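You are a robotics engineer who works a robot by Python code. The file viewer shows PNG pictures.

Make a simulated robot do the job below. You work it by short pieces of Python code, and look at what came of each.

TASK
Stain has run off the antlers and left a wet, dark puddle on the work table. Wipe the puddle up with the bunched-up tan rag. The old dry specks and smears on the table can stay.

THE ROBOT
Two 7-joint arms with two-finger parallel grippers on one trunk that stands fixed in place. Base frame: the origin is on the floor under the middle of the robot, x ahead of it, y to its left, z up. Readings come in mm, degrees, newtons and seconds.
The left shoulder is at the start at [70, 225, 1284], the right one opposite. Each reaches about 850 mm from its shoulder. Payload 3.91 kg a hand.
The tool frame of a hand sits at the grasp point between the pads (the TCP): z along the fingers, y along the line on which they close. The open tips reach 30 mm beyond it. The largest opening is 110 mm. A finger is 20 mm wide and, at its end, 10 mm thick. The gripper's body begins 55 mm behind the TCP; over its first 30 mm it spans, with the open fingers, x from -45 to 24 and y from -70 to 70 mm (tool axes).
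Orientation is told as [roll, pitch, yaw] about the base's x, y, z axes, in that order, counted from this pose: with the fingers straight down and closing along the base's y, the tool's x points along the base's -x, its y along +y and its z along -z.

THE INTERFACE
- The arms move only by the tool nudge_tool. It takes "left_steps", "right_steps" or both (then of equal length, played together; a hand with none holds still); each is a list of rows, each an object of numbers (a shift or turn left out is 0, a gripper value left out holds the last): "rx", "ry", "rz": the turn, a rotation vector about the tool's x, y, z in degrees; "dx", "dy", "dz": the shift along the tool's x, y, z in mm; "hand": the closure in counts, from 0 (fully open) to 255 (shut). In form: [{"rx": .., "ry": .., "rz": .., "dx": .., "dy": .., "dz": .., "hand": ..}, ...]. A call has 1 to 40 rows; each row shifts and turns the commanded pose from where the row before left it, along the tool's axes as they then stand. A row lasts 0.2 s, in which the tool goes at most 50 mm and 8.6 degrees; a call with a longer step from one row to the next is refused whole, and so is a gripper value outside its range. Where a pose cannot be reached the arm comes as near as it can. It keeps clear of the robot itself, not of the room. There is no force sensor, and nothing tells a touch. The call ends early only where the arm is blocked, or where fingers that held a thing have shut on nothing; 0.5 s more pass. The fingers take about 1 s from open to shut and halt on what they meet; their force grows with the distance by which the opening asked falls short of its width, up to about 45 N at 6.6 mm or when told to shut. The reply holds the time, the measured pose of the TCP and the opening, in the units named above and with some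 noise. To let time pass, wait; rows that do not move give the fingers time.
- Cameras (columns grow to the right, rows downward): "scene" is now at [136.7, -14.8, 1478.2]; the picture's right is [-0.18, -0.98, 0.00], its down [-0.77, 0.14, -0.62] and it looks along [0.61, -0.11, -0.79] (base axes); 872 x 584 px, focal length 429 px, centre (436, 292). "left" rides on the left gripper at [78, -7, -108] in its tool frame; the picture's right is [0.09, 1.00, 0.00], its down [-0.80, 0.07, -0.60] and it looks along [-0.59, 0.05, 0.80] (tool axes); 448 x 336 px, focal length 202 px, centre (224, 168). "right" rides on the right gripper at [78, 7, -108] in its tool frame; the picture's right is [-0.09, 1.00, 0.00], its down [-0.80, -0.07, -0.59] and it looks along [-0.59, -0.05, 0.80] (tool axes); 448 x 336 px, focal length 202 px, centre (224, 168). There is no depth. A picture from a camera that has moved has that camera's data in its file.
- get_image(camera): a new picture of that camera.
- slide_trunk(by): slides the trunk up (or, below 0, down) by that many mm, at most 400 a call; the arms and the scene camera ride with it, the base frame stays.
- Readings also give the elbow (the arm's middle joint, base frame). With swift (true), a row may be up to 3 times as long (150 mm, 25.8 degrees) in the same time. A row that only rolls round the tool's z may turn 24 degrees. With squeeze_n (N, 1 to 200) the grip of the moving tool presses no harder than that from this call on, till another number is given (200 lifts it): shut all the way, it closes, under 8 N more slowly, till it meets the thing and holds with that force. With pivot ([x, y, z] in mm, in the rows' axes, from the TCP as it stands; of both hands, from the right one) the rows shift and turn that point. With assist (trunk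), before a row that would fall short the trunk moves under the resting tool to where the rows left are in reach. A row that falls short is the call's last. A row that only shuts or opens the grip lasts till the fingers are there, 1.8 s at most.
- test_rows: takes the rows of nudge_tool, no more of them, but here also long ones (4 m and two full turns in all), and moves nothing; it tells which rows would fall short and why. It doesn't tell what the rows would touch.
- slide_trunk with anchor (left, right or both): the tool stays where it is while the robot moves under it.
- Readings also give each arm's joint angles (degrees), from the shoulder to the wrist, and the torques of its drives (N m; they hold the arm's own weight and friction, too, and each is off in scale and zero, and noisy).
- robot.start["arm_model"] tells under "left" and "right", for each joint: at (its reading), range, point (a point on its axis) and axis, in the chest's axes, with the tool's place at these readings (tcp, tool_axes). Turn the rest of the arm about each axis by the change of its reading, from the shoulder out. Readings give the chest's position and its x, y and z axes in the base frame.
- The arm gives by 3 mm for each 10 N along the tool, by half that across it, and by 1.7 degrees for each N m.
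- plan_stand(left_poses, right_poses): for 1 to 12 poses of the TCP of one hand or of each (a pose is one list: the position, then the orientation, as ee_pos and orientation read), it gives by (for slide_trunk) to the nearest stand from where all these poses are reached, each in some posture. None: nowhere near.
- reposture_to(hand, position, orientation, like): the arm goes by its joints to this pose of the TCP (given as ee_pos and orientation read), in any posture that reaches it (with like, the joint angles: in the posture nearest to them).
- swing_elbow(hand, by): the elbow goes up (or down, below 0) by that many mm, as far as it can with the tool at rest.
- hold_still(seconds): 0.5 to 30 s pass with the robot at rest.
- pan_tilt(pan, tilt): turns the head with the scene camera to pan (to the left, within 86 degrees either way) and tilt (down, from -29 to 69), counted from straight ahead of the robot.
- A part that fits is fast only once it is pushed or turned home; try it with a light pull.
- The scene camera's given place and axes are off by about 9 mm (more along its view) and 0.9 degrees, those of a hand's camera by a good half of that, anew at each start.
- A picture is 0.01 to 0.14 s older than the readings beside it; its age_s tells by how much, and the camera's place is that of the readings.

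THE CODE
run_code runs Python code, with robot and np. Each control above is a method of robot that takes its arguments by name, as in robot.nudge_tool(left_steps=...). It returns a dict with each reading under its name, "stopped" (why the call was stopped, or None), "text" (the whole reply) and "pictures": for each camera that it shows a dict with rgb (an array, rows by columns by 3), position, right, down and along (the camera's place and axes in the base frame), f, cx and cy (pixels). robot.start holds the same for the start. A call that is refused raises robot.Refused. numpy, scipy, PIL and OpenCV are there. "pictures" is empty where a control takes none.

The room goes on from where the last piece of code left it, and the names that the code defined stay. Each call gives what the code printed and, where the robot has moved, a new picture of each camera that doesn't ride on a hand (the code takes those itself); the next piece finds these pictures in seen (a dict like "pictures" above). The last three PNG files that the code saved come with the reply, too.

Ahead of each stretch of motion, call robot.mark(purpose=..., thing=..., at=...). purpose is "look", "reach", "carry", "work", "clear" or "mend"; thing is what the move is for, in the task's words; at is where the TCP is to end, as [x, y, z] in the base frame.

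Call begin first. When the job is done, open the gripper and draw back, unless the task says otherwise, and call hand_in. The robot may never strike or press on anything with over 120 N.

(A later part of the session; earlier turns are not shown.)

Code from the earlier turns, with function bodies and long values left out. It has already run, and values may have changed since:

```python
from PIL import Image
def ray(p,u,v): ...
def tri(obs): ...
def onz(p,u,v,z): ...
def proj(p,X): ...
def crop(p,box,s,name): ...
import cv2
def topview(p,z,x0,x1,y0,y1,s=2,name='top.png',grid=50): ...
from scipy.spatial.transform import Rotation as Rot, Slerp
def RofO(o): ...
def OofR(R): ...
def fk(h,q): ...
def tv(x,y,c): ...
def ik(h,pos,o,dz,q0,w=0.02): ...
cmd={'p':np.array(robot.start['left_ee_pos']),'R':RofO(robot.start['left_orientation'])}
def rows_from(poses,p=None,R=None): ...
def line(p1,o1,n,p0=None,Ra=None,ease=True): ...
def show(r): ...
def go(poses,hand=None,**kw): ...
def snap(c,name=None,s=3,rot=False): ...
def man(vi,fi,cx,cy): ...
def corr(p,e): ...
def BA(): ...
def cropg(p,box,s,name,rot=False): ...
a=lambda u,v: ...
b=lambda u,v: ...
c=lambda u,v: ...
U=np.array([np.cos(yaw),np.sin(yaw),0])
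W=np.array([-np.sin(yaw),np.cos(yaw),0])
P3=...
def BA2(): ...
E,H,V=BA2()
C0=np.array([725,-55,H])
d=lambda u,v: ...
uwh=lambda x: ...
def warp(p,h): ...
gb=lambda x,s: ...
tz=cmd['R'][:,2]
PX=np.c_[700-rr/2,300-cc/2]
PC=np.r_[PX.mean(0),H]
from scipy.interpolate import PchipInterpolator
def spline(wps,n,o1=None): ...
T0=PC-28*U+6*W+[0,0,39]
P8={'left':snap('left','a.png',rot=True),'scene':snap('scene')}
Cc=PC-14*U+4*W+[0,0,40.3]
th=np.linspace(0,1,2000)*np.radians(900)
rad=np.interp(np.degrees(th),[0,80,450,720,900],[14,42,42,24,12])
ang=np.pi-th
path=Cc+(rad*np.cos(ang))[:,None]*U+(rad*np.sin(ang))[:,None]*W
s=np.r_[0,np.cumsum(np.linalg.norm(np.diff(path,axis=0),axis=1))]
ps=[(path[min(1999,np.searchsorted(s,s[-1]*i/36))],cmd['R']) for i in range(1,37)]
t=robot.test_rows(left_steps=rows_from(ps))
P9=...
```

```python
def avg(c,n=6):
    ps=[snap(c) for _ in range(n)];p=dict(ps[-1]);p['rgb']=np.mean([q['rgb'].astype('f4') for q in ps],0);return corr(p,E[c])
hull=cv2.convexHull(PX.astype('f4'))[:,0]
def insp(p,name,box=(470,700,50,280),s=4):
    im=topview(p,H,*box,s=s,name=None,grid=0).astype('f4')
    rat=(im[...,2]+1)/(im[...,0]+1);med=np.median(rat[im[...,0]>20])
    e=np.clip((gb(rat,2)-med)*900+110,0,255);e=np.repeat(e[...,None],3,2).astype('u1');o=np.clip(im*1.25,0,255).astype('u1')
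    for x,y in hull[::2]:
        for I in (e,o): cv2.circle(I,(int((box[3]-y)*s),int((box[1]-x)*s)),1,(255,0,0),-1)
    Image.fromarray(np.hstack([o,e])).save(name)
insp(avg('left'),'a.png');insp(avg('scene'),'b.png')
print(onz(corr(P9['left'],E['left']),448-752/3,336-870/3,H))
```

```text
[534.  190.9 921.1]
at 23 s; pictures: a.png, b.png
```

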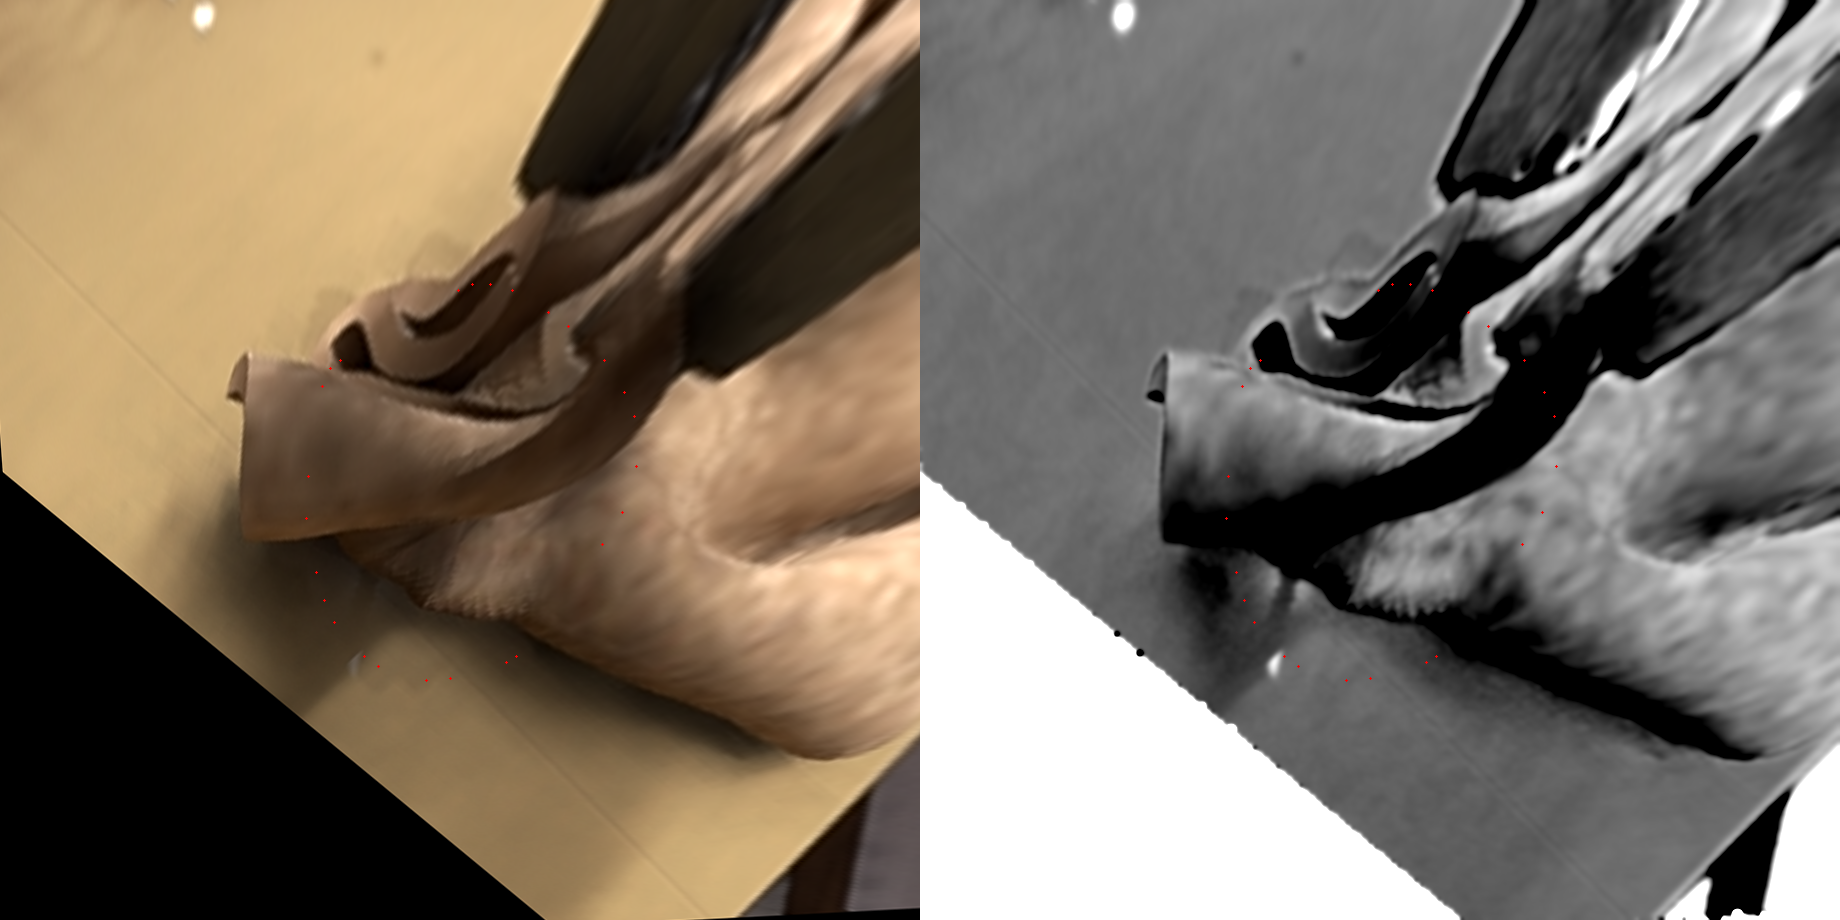

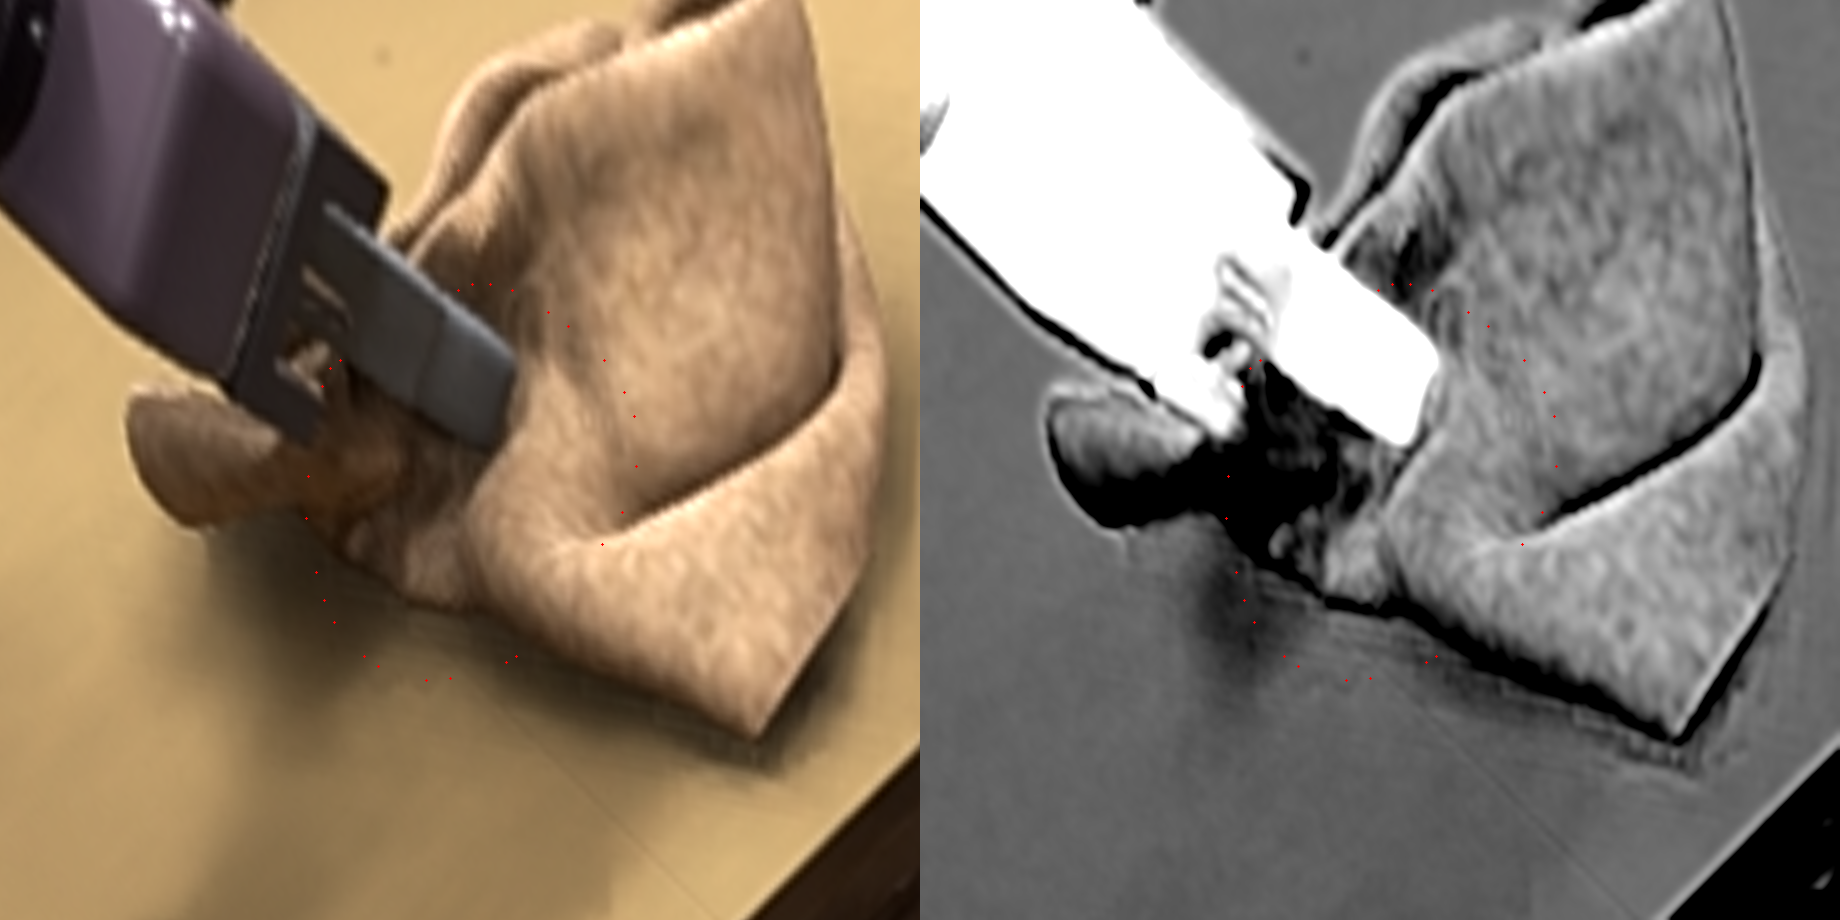

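```python
from scipy.interpolate import CubicSpline
wp=np.array([cmd['p'][:2],(552,168),(527,180),(517,200),(535,215),(570,216),(605,205),(624,180),(610,148),(575,136),(543,152),(524,182),(538,202),(575,186),(606,155),(625,135)],float)
s=np.r_[0,np.cumsum(np.linalg.norm(np.diff(wp,axis=0),axis=1))];f=CubicSpline(s,wp);print(s[-1])
ps=[(np.r_[f(s[-1]*i/32),961.0],cmd['R']) for i in range(1,33)]
robot.mark(purpose='work',thing='puddle',at=[625,135,961])
t=robot.test_rows(left_steps=rows_from(ps));print(t['text'])
if 'every row' in t['text']:
    r=go(ps)
    insp(avg('left',1),'c.png')
    if r['stopped'] is None:
        robot.mark(purpose='carry',thing='tan rag',at=[733,-32,970])
        r=go(spline([[636,122,990],[660,92,1015],[690,48,1020]],6))
        insp(avg('scene'),'b.png',box=(450,720,20,290),s=3);P10={'left':snap('left','a.png',rot=True)}
```

```text
484.98414594634573
every row is in reach
None t 30.0 [623.6, 134.7, 964.2] [0.0, -30.0, -45.0] gap 13.1 q [110.2, 38.9, -118.6, 89.5, -43.7, 11.6, 101.1] tau [16.45, -1.01, 8.9, -2.05, 1.3, -0.12, 0.01] chest [3.3, -0.1, 1183.5]
None t 31.8 [688.5, 47.4, 1020.4] [0.0, -30.0, -45.0] gap 13.1 q [111.2, 17.6, -117.0, 66.2, -46.9, 22.0, 105.0] tau [20.35, 0.64, 8.42, -4.71, 1.2, -0.09, -0.09] chest [5.2, 0.2, 1183.6]
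at 32 s; pictures: scene, c.png, b.png, a.png
```

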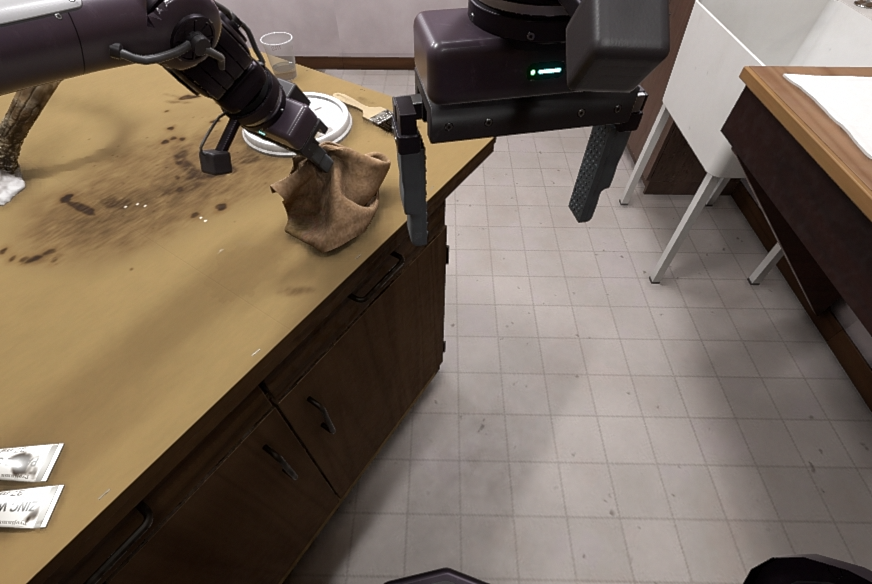

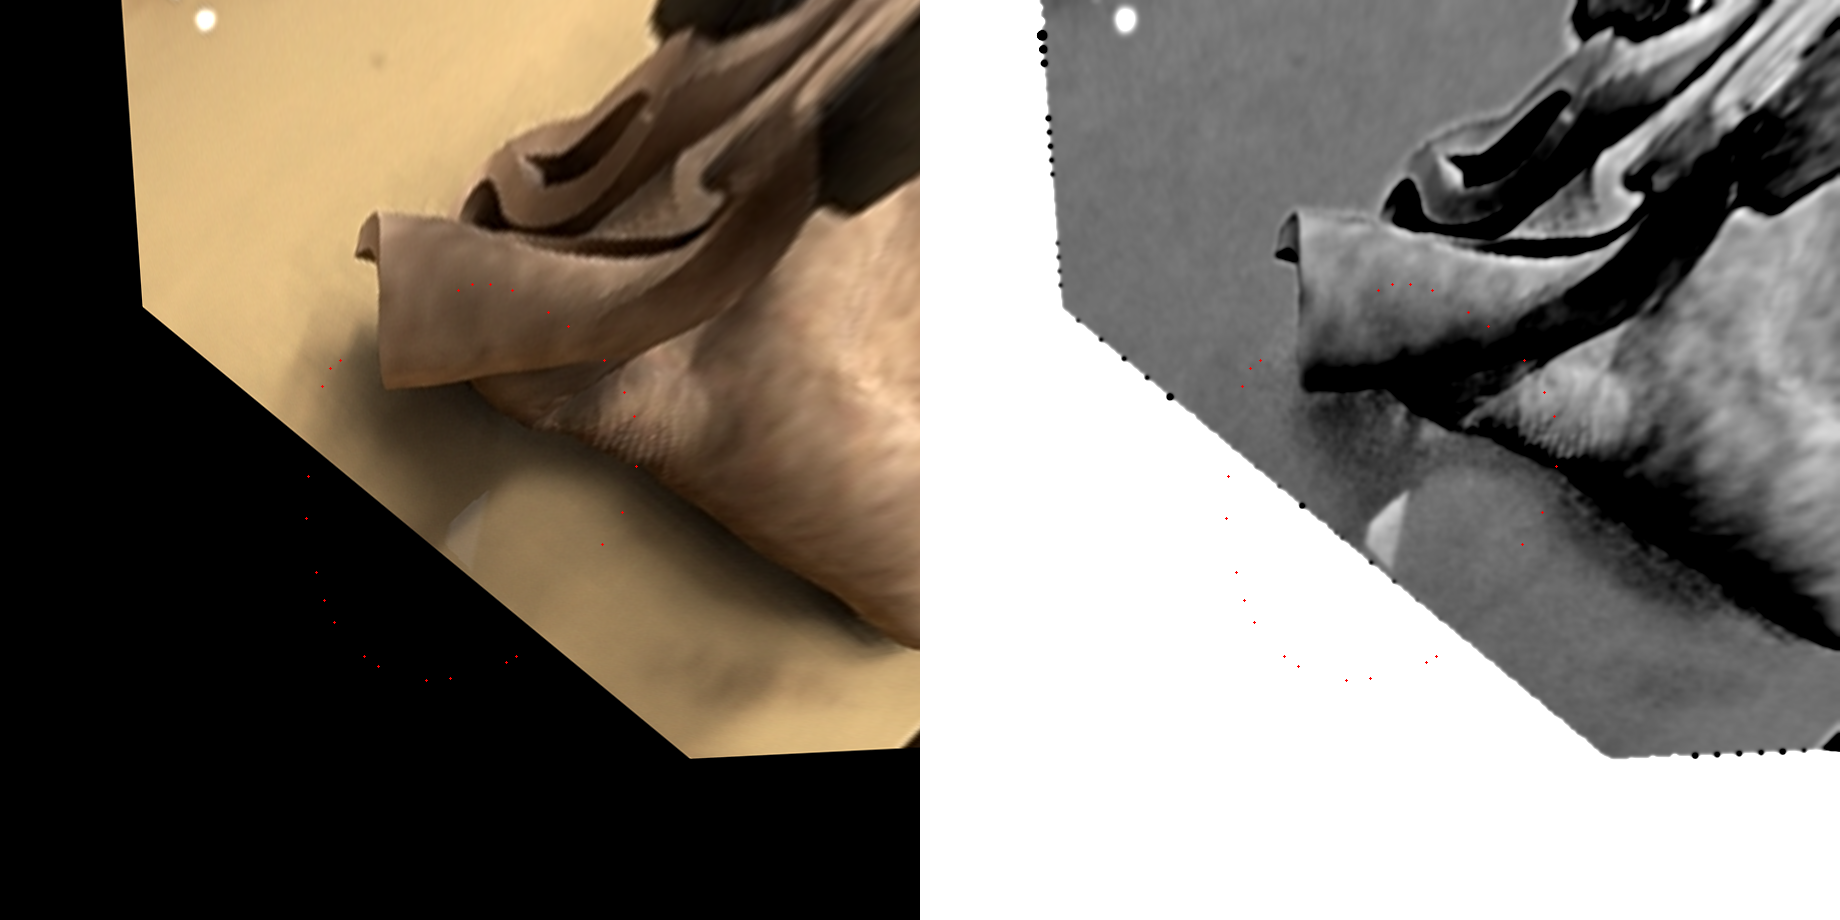

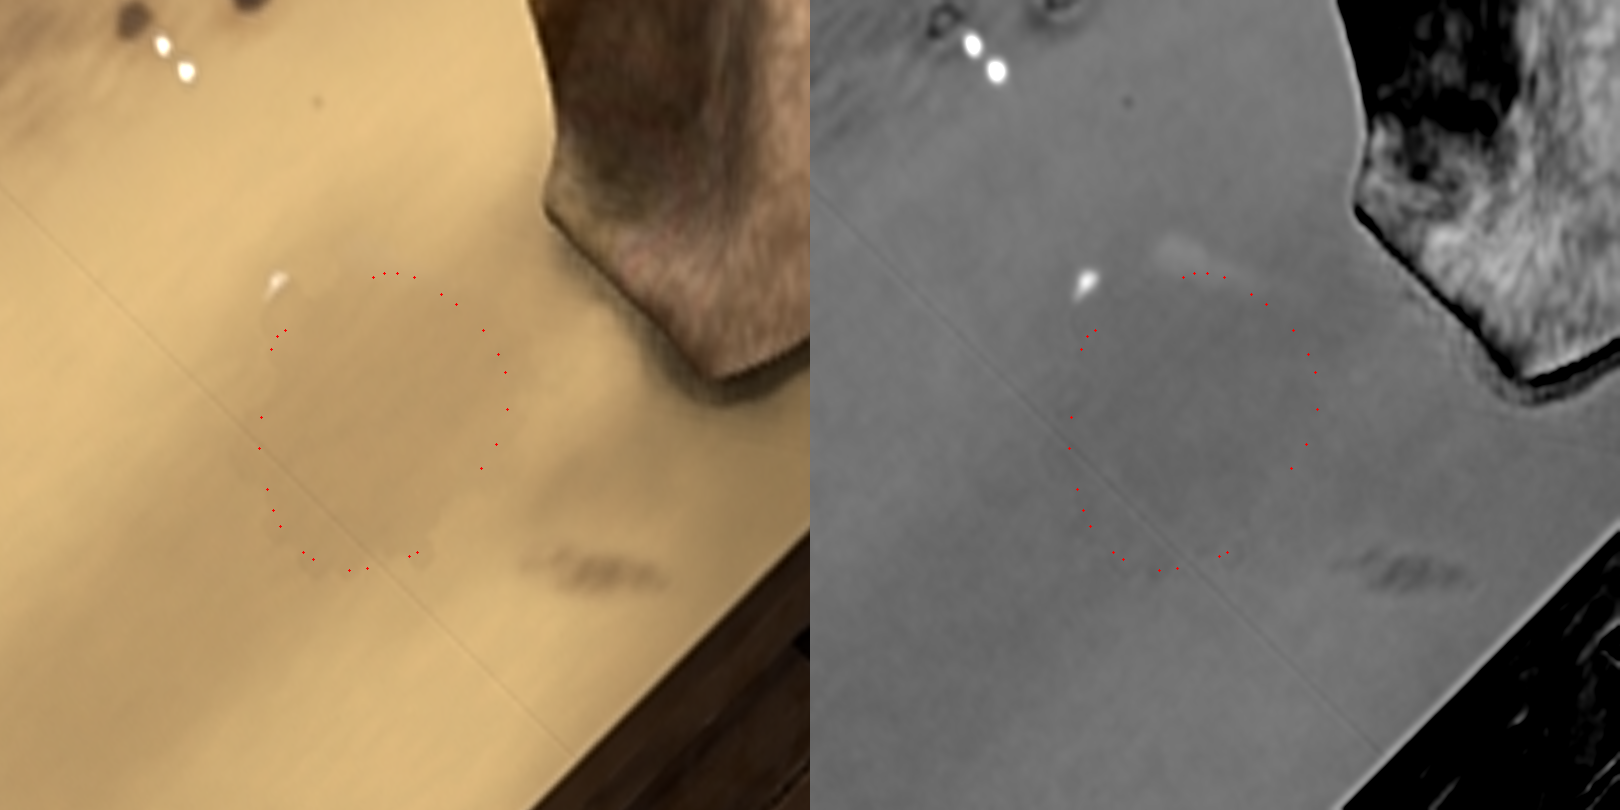

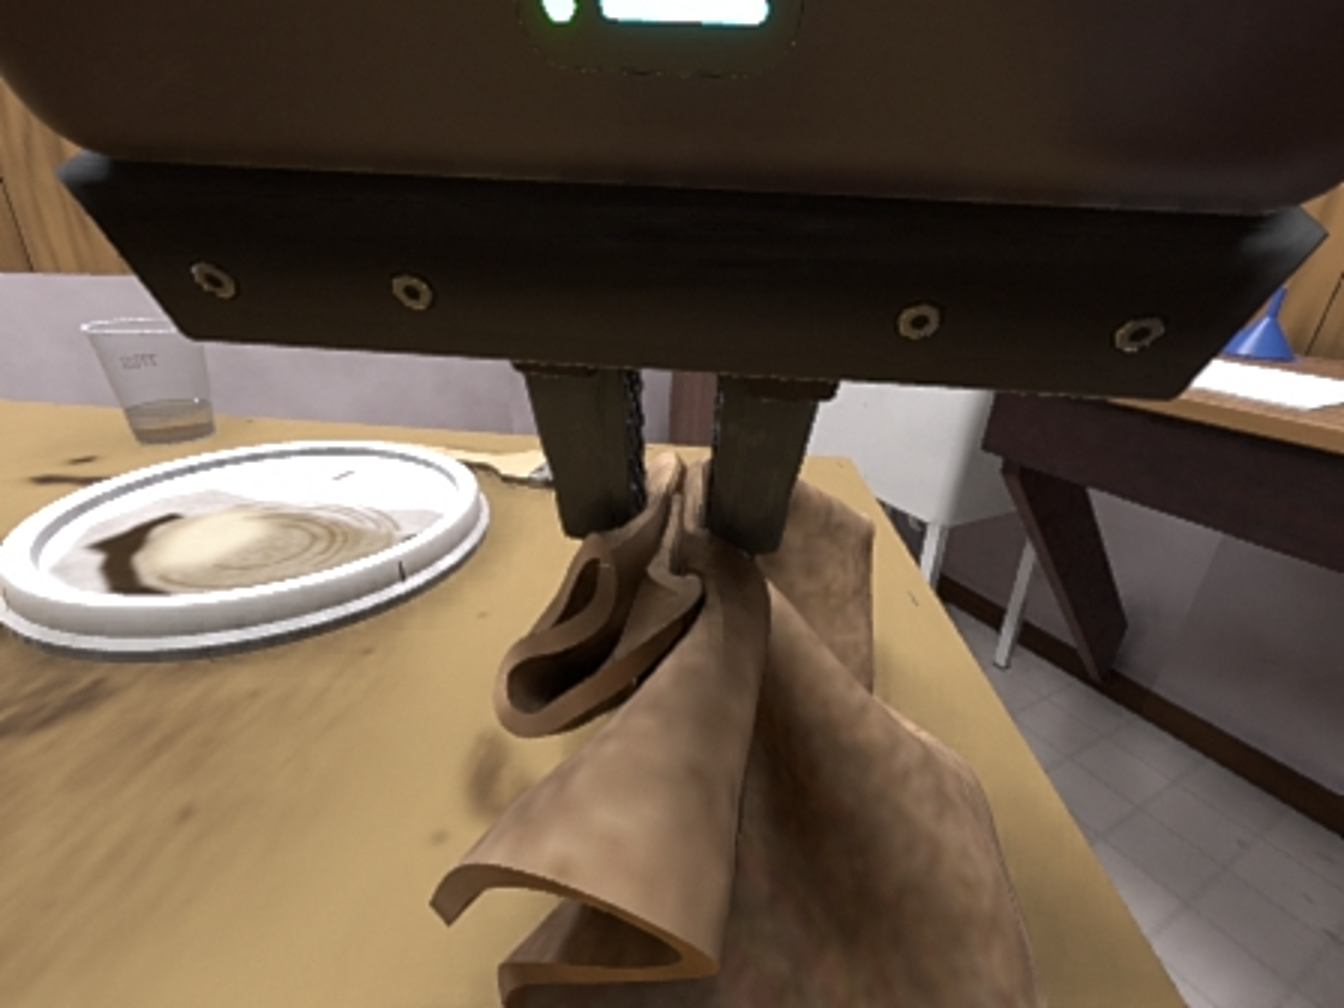

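```python
Sn=avg('scene',12);box=(450,720,20,290)
A=topview(Sn,H,*box,s=3,name=None,grid=0).astype('f4')
B=topview(corr(P3['scene'],E['scene']),H,*box,s=3,name=None,grid=0).astype('f4')
g=np.log(A.mean(2));hp=gb(g,1.5)-gb(g,18)
Image.fromarray(np.hstack([np.clip(128+hp*4000,0,255),np.clip(128+(g-np.median(g))*700,0,255)]).astype('u1')).save('a.png')
for x,y in [(580,164),(580,190),(580,200),(580,215),(580,225),(540,180),(525,180),(515,180),(620,160),(645,160)]:
    i,j=int((720-x)*3),int((290-y)*3);print(x,y,A[i-4:i+5,j-4:j+5].mean((0,1)),B[i-4:i+5,j-4:j+5].mean((0,1)))
Rn=avg('right',12);insp(Rn,'b.png',box=box,s=3)
q=dict(Sn);q['rgb']=Sn['rgb'].astype('u1');cropg(q,(170,110,420,330),5,'c.png')
```

```text
code22:5: RuntimeWarning: invalid value encountered in log
  g=np.log(A.mean(2));hp=gb(g,1.5)-gb(g,18)
code22:6: RuntimeWarning: invalid value encountered in cast
  Image.fromarray(np.hstack([np.clip(128+hp*4000,0,255),np.clip(128+(g-np.median(g))*700,0,255)]).astype('u1')).save('a.png')
580 164 [148.3 121.3  82.7] [113.2  98.6  81. ]
580 190 [147.8 120.8  81.8] [116.  101.4  82.9]
580 200 [151.6 123.5  84.3] [117.7 101.8  84.5]
580 215 [158.2 130.4  89.1] [180.8 151.2 103.7]
580 225 [161.4 134.   91.3] [177.  149.5 101.7]
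540 180 [147.4 121.   82.6] [108.9  94.5  76.8]
525 180 [154.1 127.1  86.5] [148.7 121.5  83. ]
515 180 [160.  132.9  90.5] [150.9 123.5  83.9]
620 160 [156.2 128.4  87.4] [197.9 193.1 185.5]
645 160 [168.5 140.4  95.4] [182.8 153.3 104.4]
at 32 s; pictures: a.png, b.png, c.png
```

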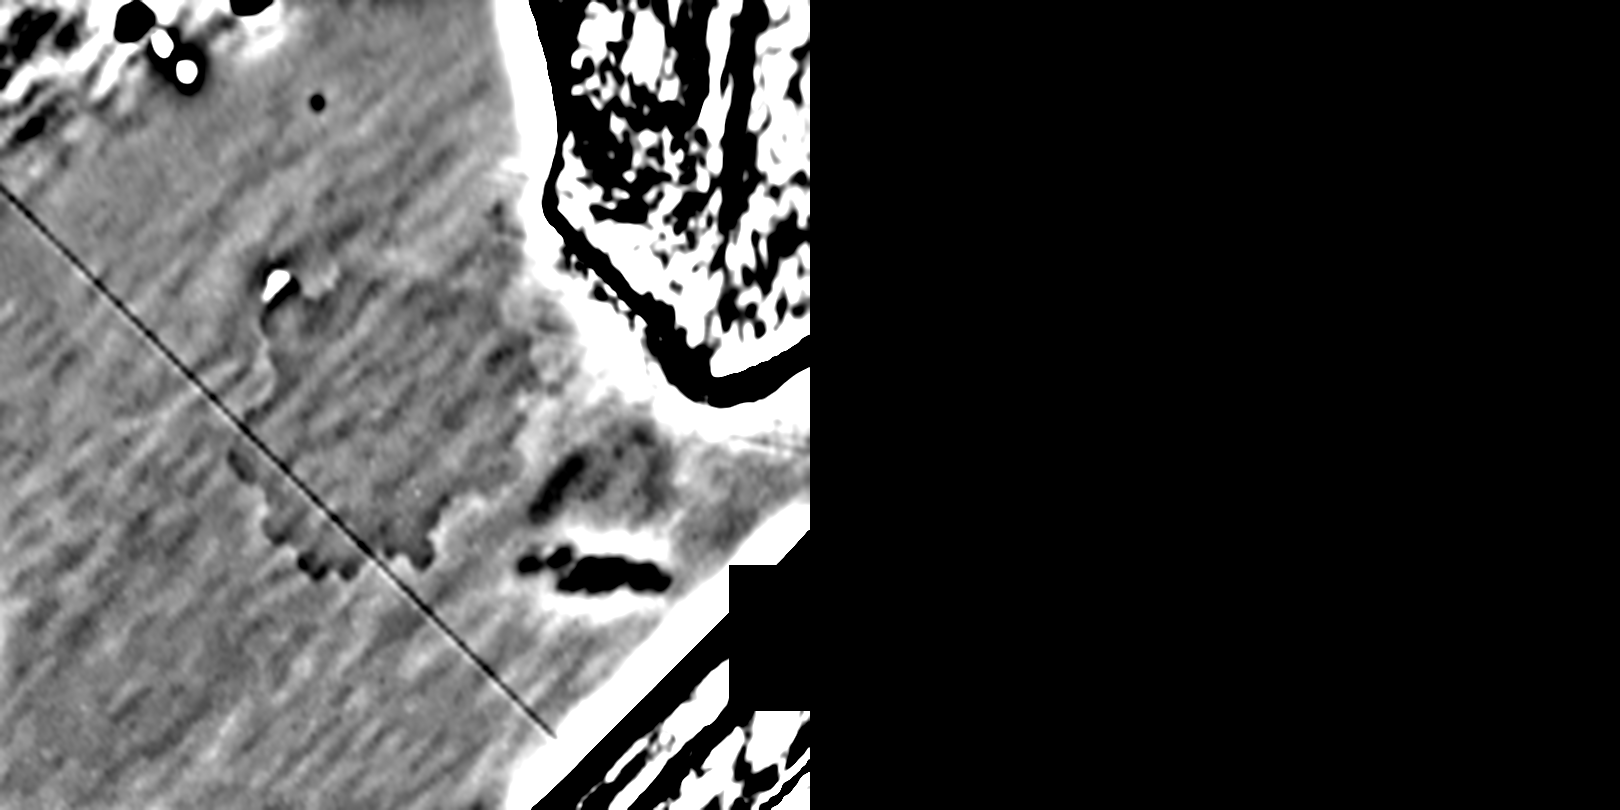

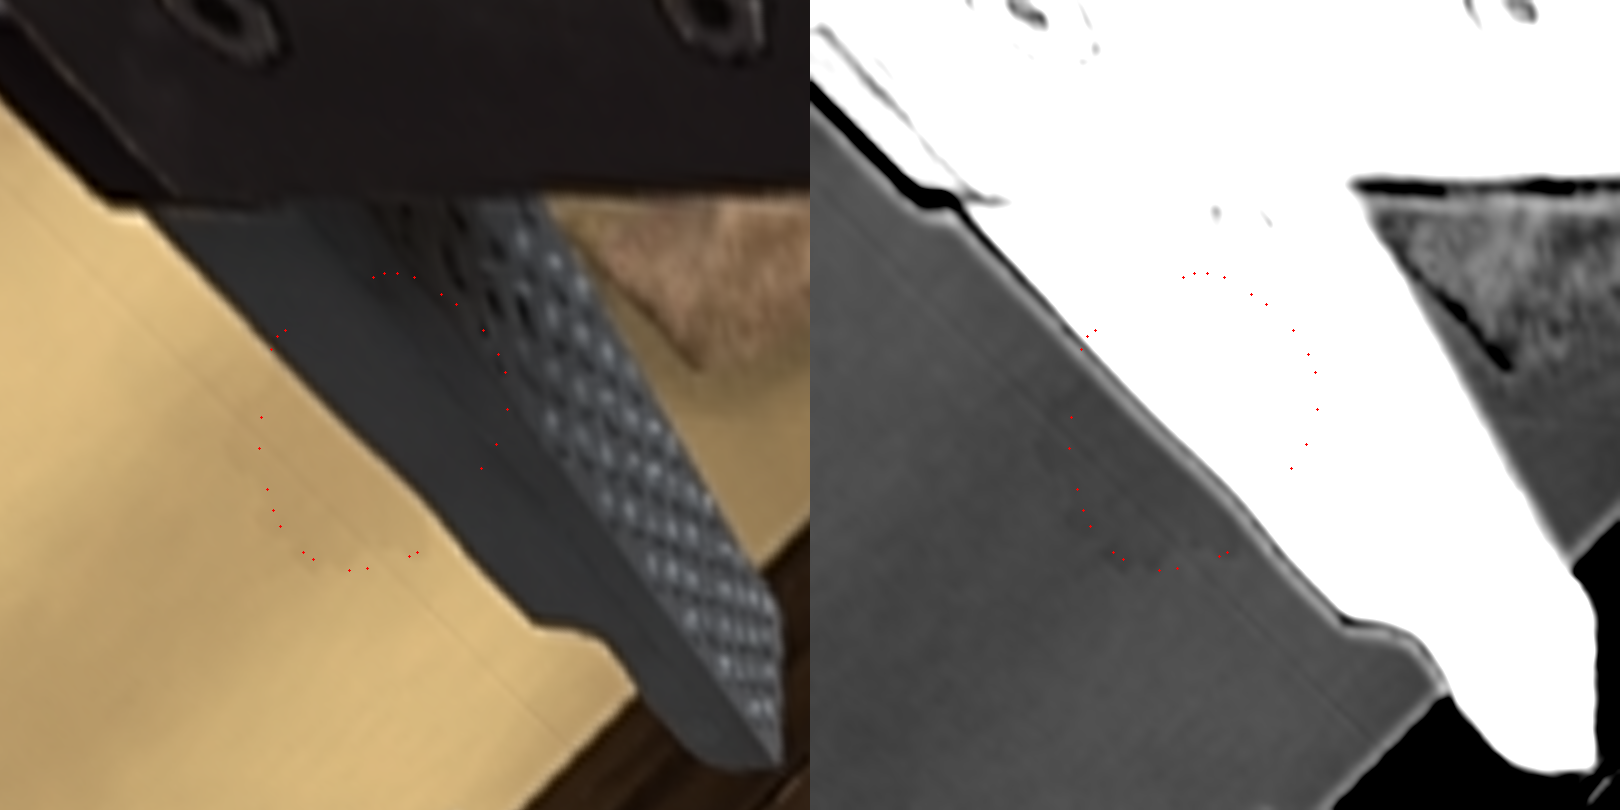

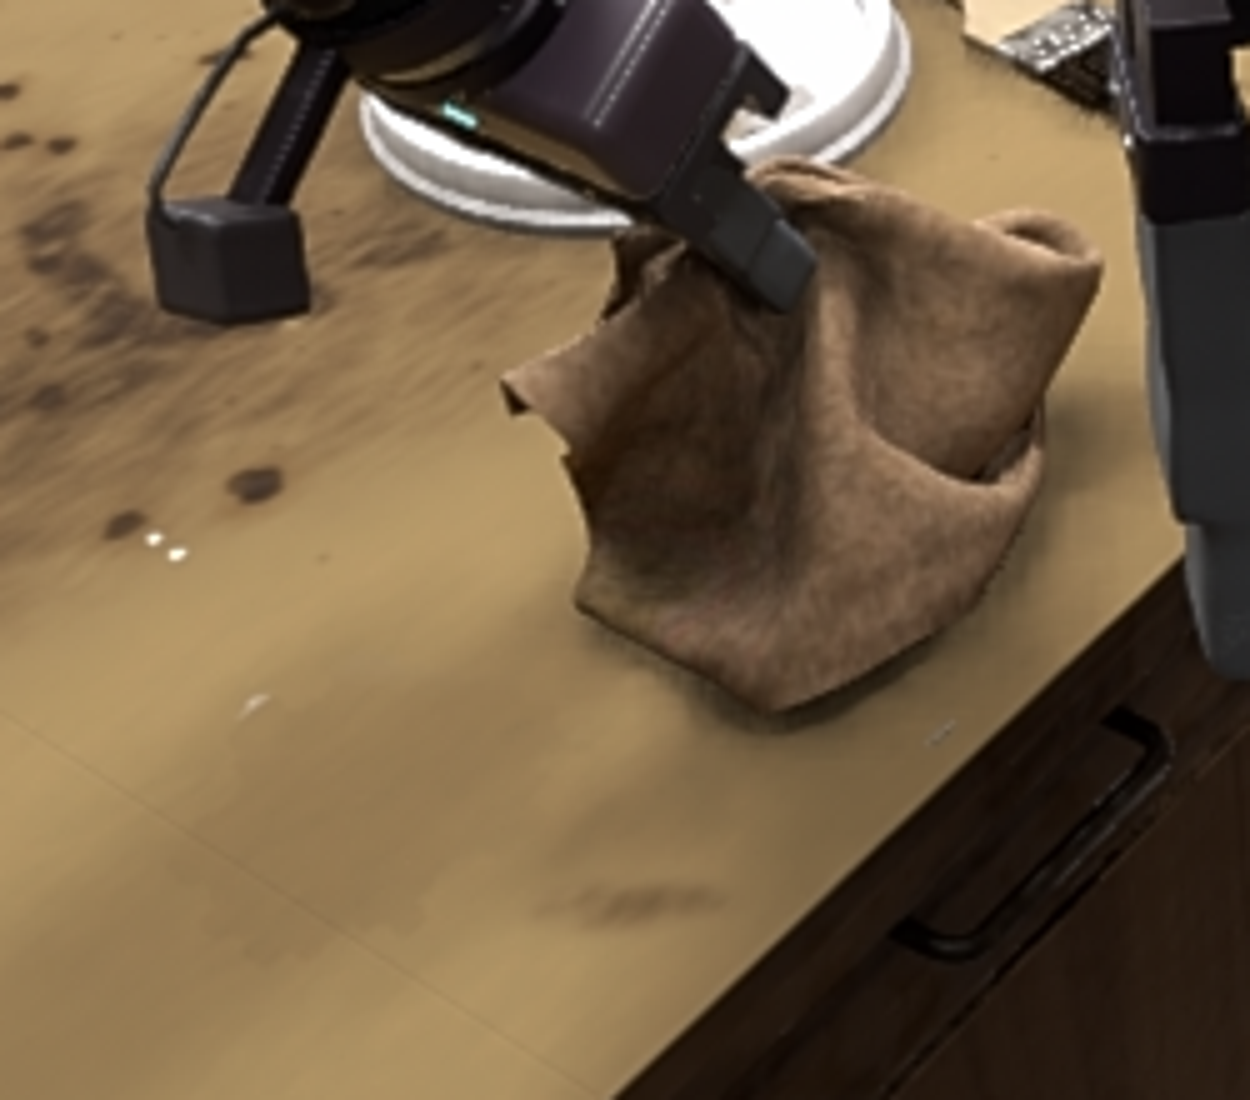

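```python
box=(500,660,100,240);outs=[]
for p in (corr(P9['scene'],E['scene']),corr(P9['left'],E['left']),Sn):
    A=topview(p,H,*box,s=4,name=None,grid=0).astype('f4');g=np.log(np.clip(A.mean(2),5,None));hp=gb(g,2.5)-gb(g,16)
    outs.append(np.clip(128+hp*4000,0,255).astype('u1'))
Image.fromarray(np.hstack(outs)).save('a.png')
for nm,u,v in [('flap L',577,600),('flap R',775,712),('side',975,610),('edge',612,1098),('edge2',1185,550)]:
    x=onz(Sn,170+u/5,110+v/5,H+2);print(nm,x,uwh(x))
print(uwh(cmd['p']))
```

```text
flap L [650.  107.7 923.1] [-168.1   62.     2. ]
flap R [591.8  51.6 923.1] [-169.6  -18.8    2. ]
side [622.9  -8.2 923.1] [-105.3  -39.1    2. ]
edge [466.1  95.9 923.1] [-289.8  -76.4    2. ]
edge2 [637.  -73.5 923.1] [-49.1 -75.3   2. ]
[-97.6  48.1  98.9]
at 32 s; pictures: a.png
```

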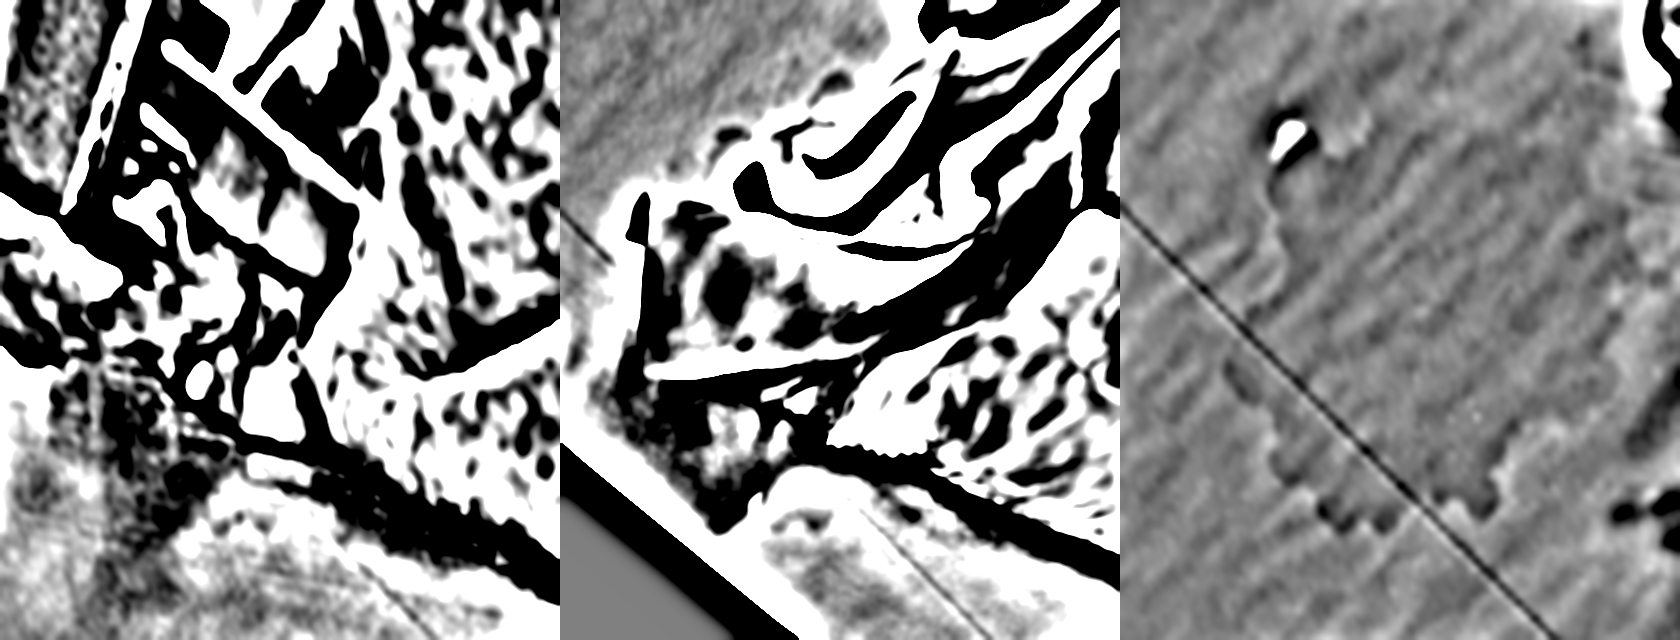

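```python
PL=C0+0*U+29*W+[0,0,50]
robot.mark(purpose='carry',thing='tan rag',at=PL.round().tolist())
ps=spline([C0-45*U+36*W+[0,0,96],C0-8*U+30*W+[0,0,76],PL],8)
t=robot.test_rows(left_steps=rows_from(ps));print(PL,t['text'])
if 'every row' in t['text']:
    r=go(ps)
    P11={'left':snap('left','a.png',rot=True),'scene':snap('scene'),'right':snap('right','c.png',s=2,rot=True)};cropg(P11['scene'],(260,80,510,300),5,'b.png')
```

```text
[745.5 -34.5 971.1] every row is in reach
None t 34.8 [744.6, -35.2, 972.1] [0.0, -30.1, -45.1] gap 13.0 q [98.2, -9.0, -124.4, 26.4, -43.6, 34.4, 102.5] tau [22.35, 0.81, 3.74, -5.49, 0.95, 0.05, -0.05] chest [5.4, 0.2, 1183.6]
at 35 s; pictures: scene, a.png, c.png, b.png
```

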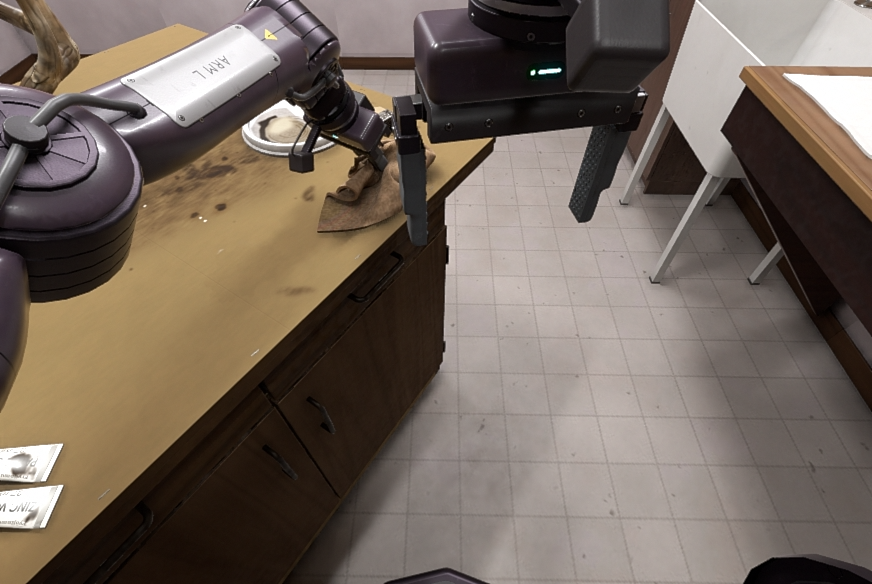

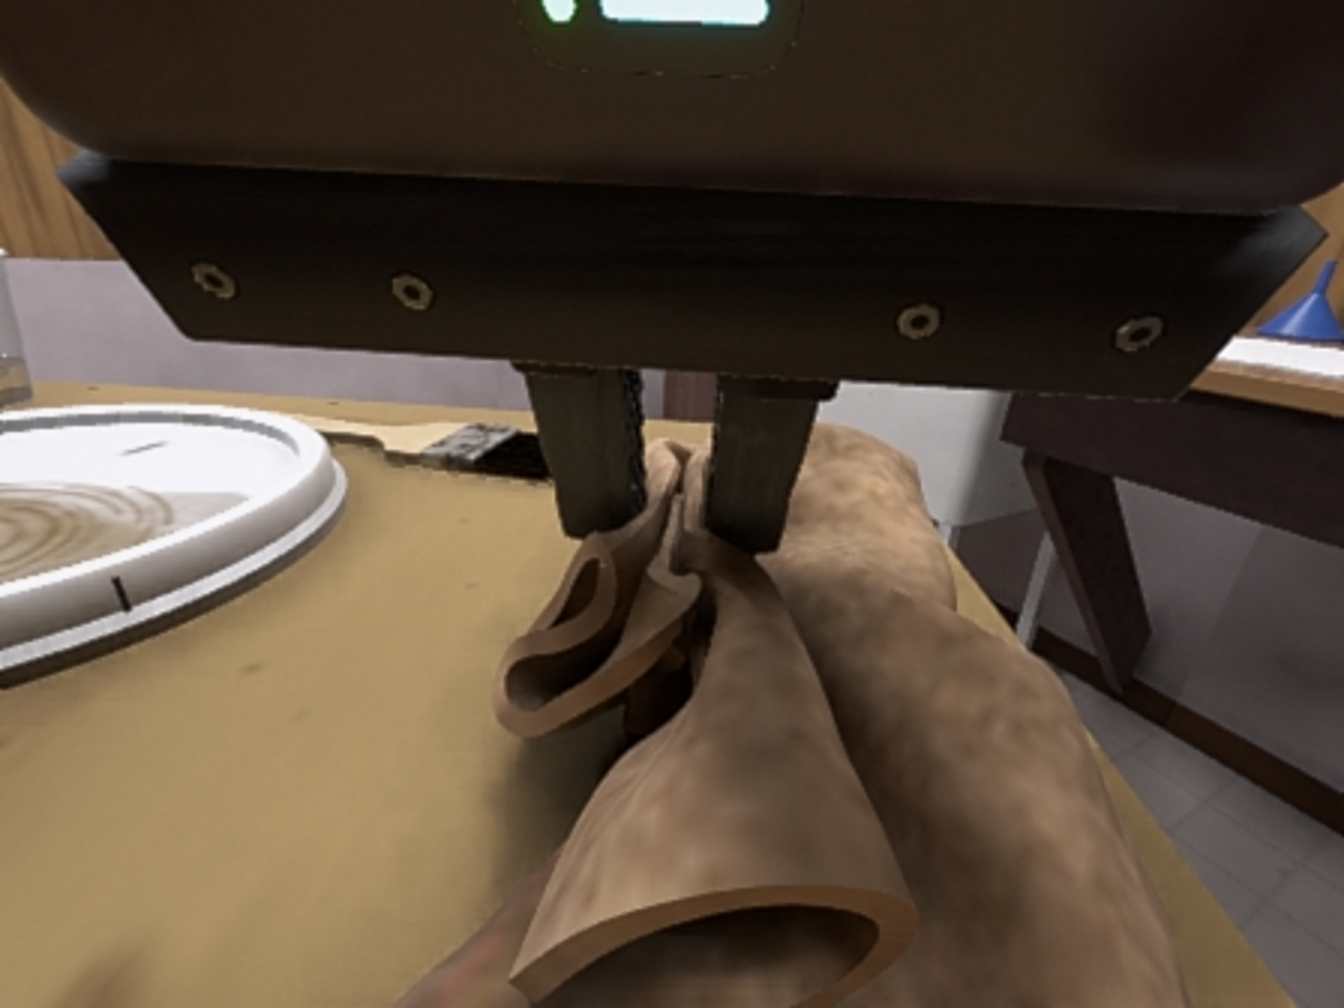

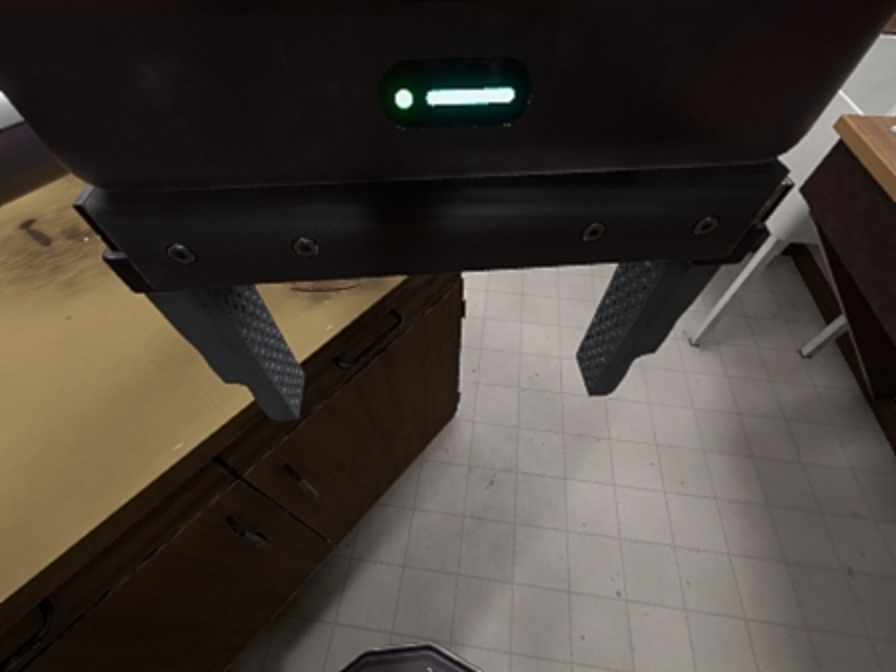

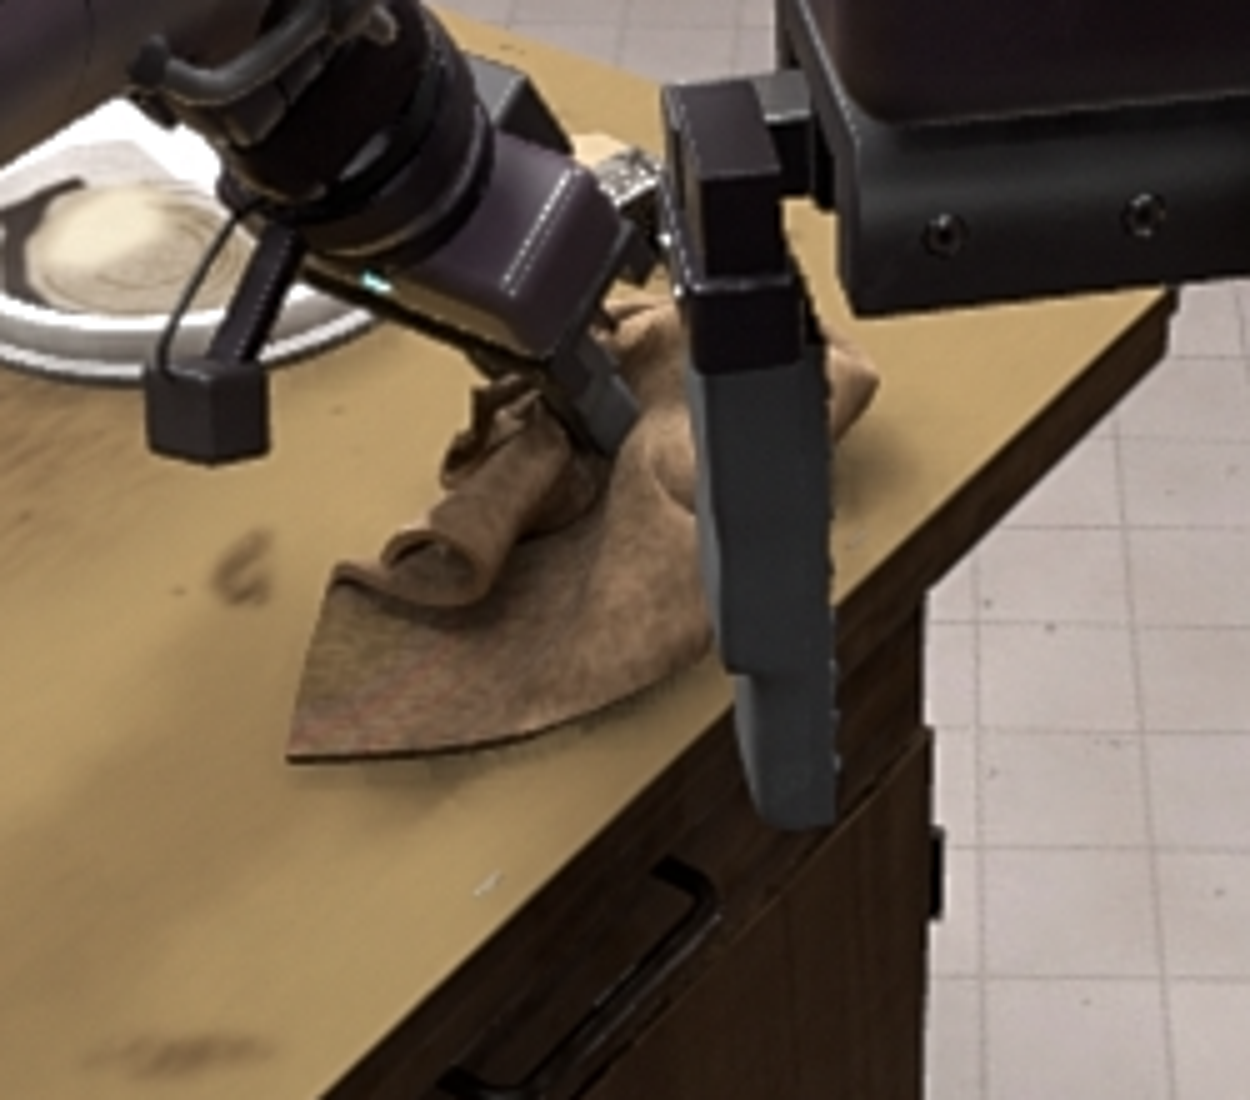

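```python
END=[600,90,1135]
robot.mark(purpose='clear',thing='tan rag',at=END)
r=go([(cmd['p'],cmd['R'])],hand=85)
ps=spline([cmd['p']-45*tz,cmd['p']-100*tz,END],9,o1=[0,-18,-40])
t=robot.test_rows(left_steps=rows_from(ps));print(t['text'])
rows=rows_from(ps);rows[2]['hand']=0
r=robot.nudge_tool(left_steps=rows);show(r);cmd['p'],cmd['R']=ps[-1]
P12={'left':snap('left','a.png',rot=True),'scene':snap('scene')};cropg(P12['scene'],(170,80,500,330),4,'b.png')
insp(avg('scene'),'c.png',box=(450,720,20,290),s=3)
```

```text
None t 36.2 [744.2, -35.4, 972.0] [-0.4, -30.1, -45.0] gap 72.9 q [98.2, -9.0, -124.2, 26.3, -43.7, 34.5, 102.4] tau [21.9, 0.73, 3.83, -5.37, 1.13, 0.01, -0.04] chest [5.4, -0.0, 1183.6]
every row is in reach
None t 39.3 [599.4, 90.0, 1137.6] [-0.2, -18.1, -40.1] gap 110.0 q [128.9, 22.0, -114.5, 77.0, -70.0, 32.3, 108.7] tau [17.44, 0.51, 7.76, -5.05, 0.67, -0.12, -0.07] chest [4.0, 0.4, 1184.9]
at 39 s; pictures: scene, a.png, b.png, c.png
```

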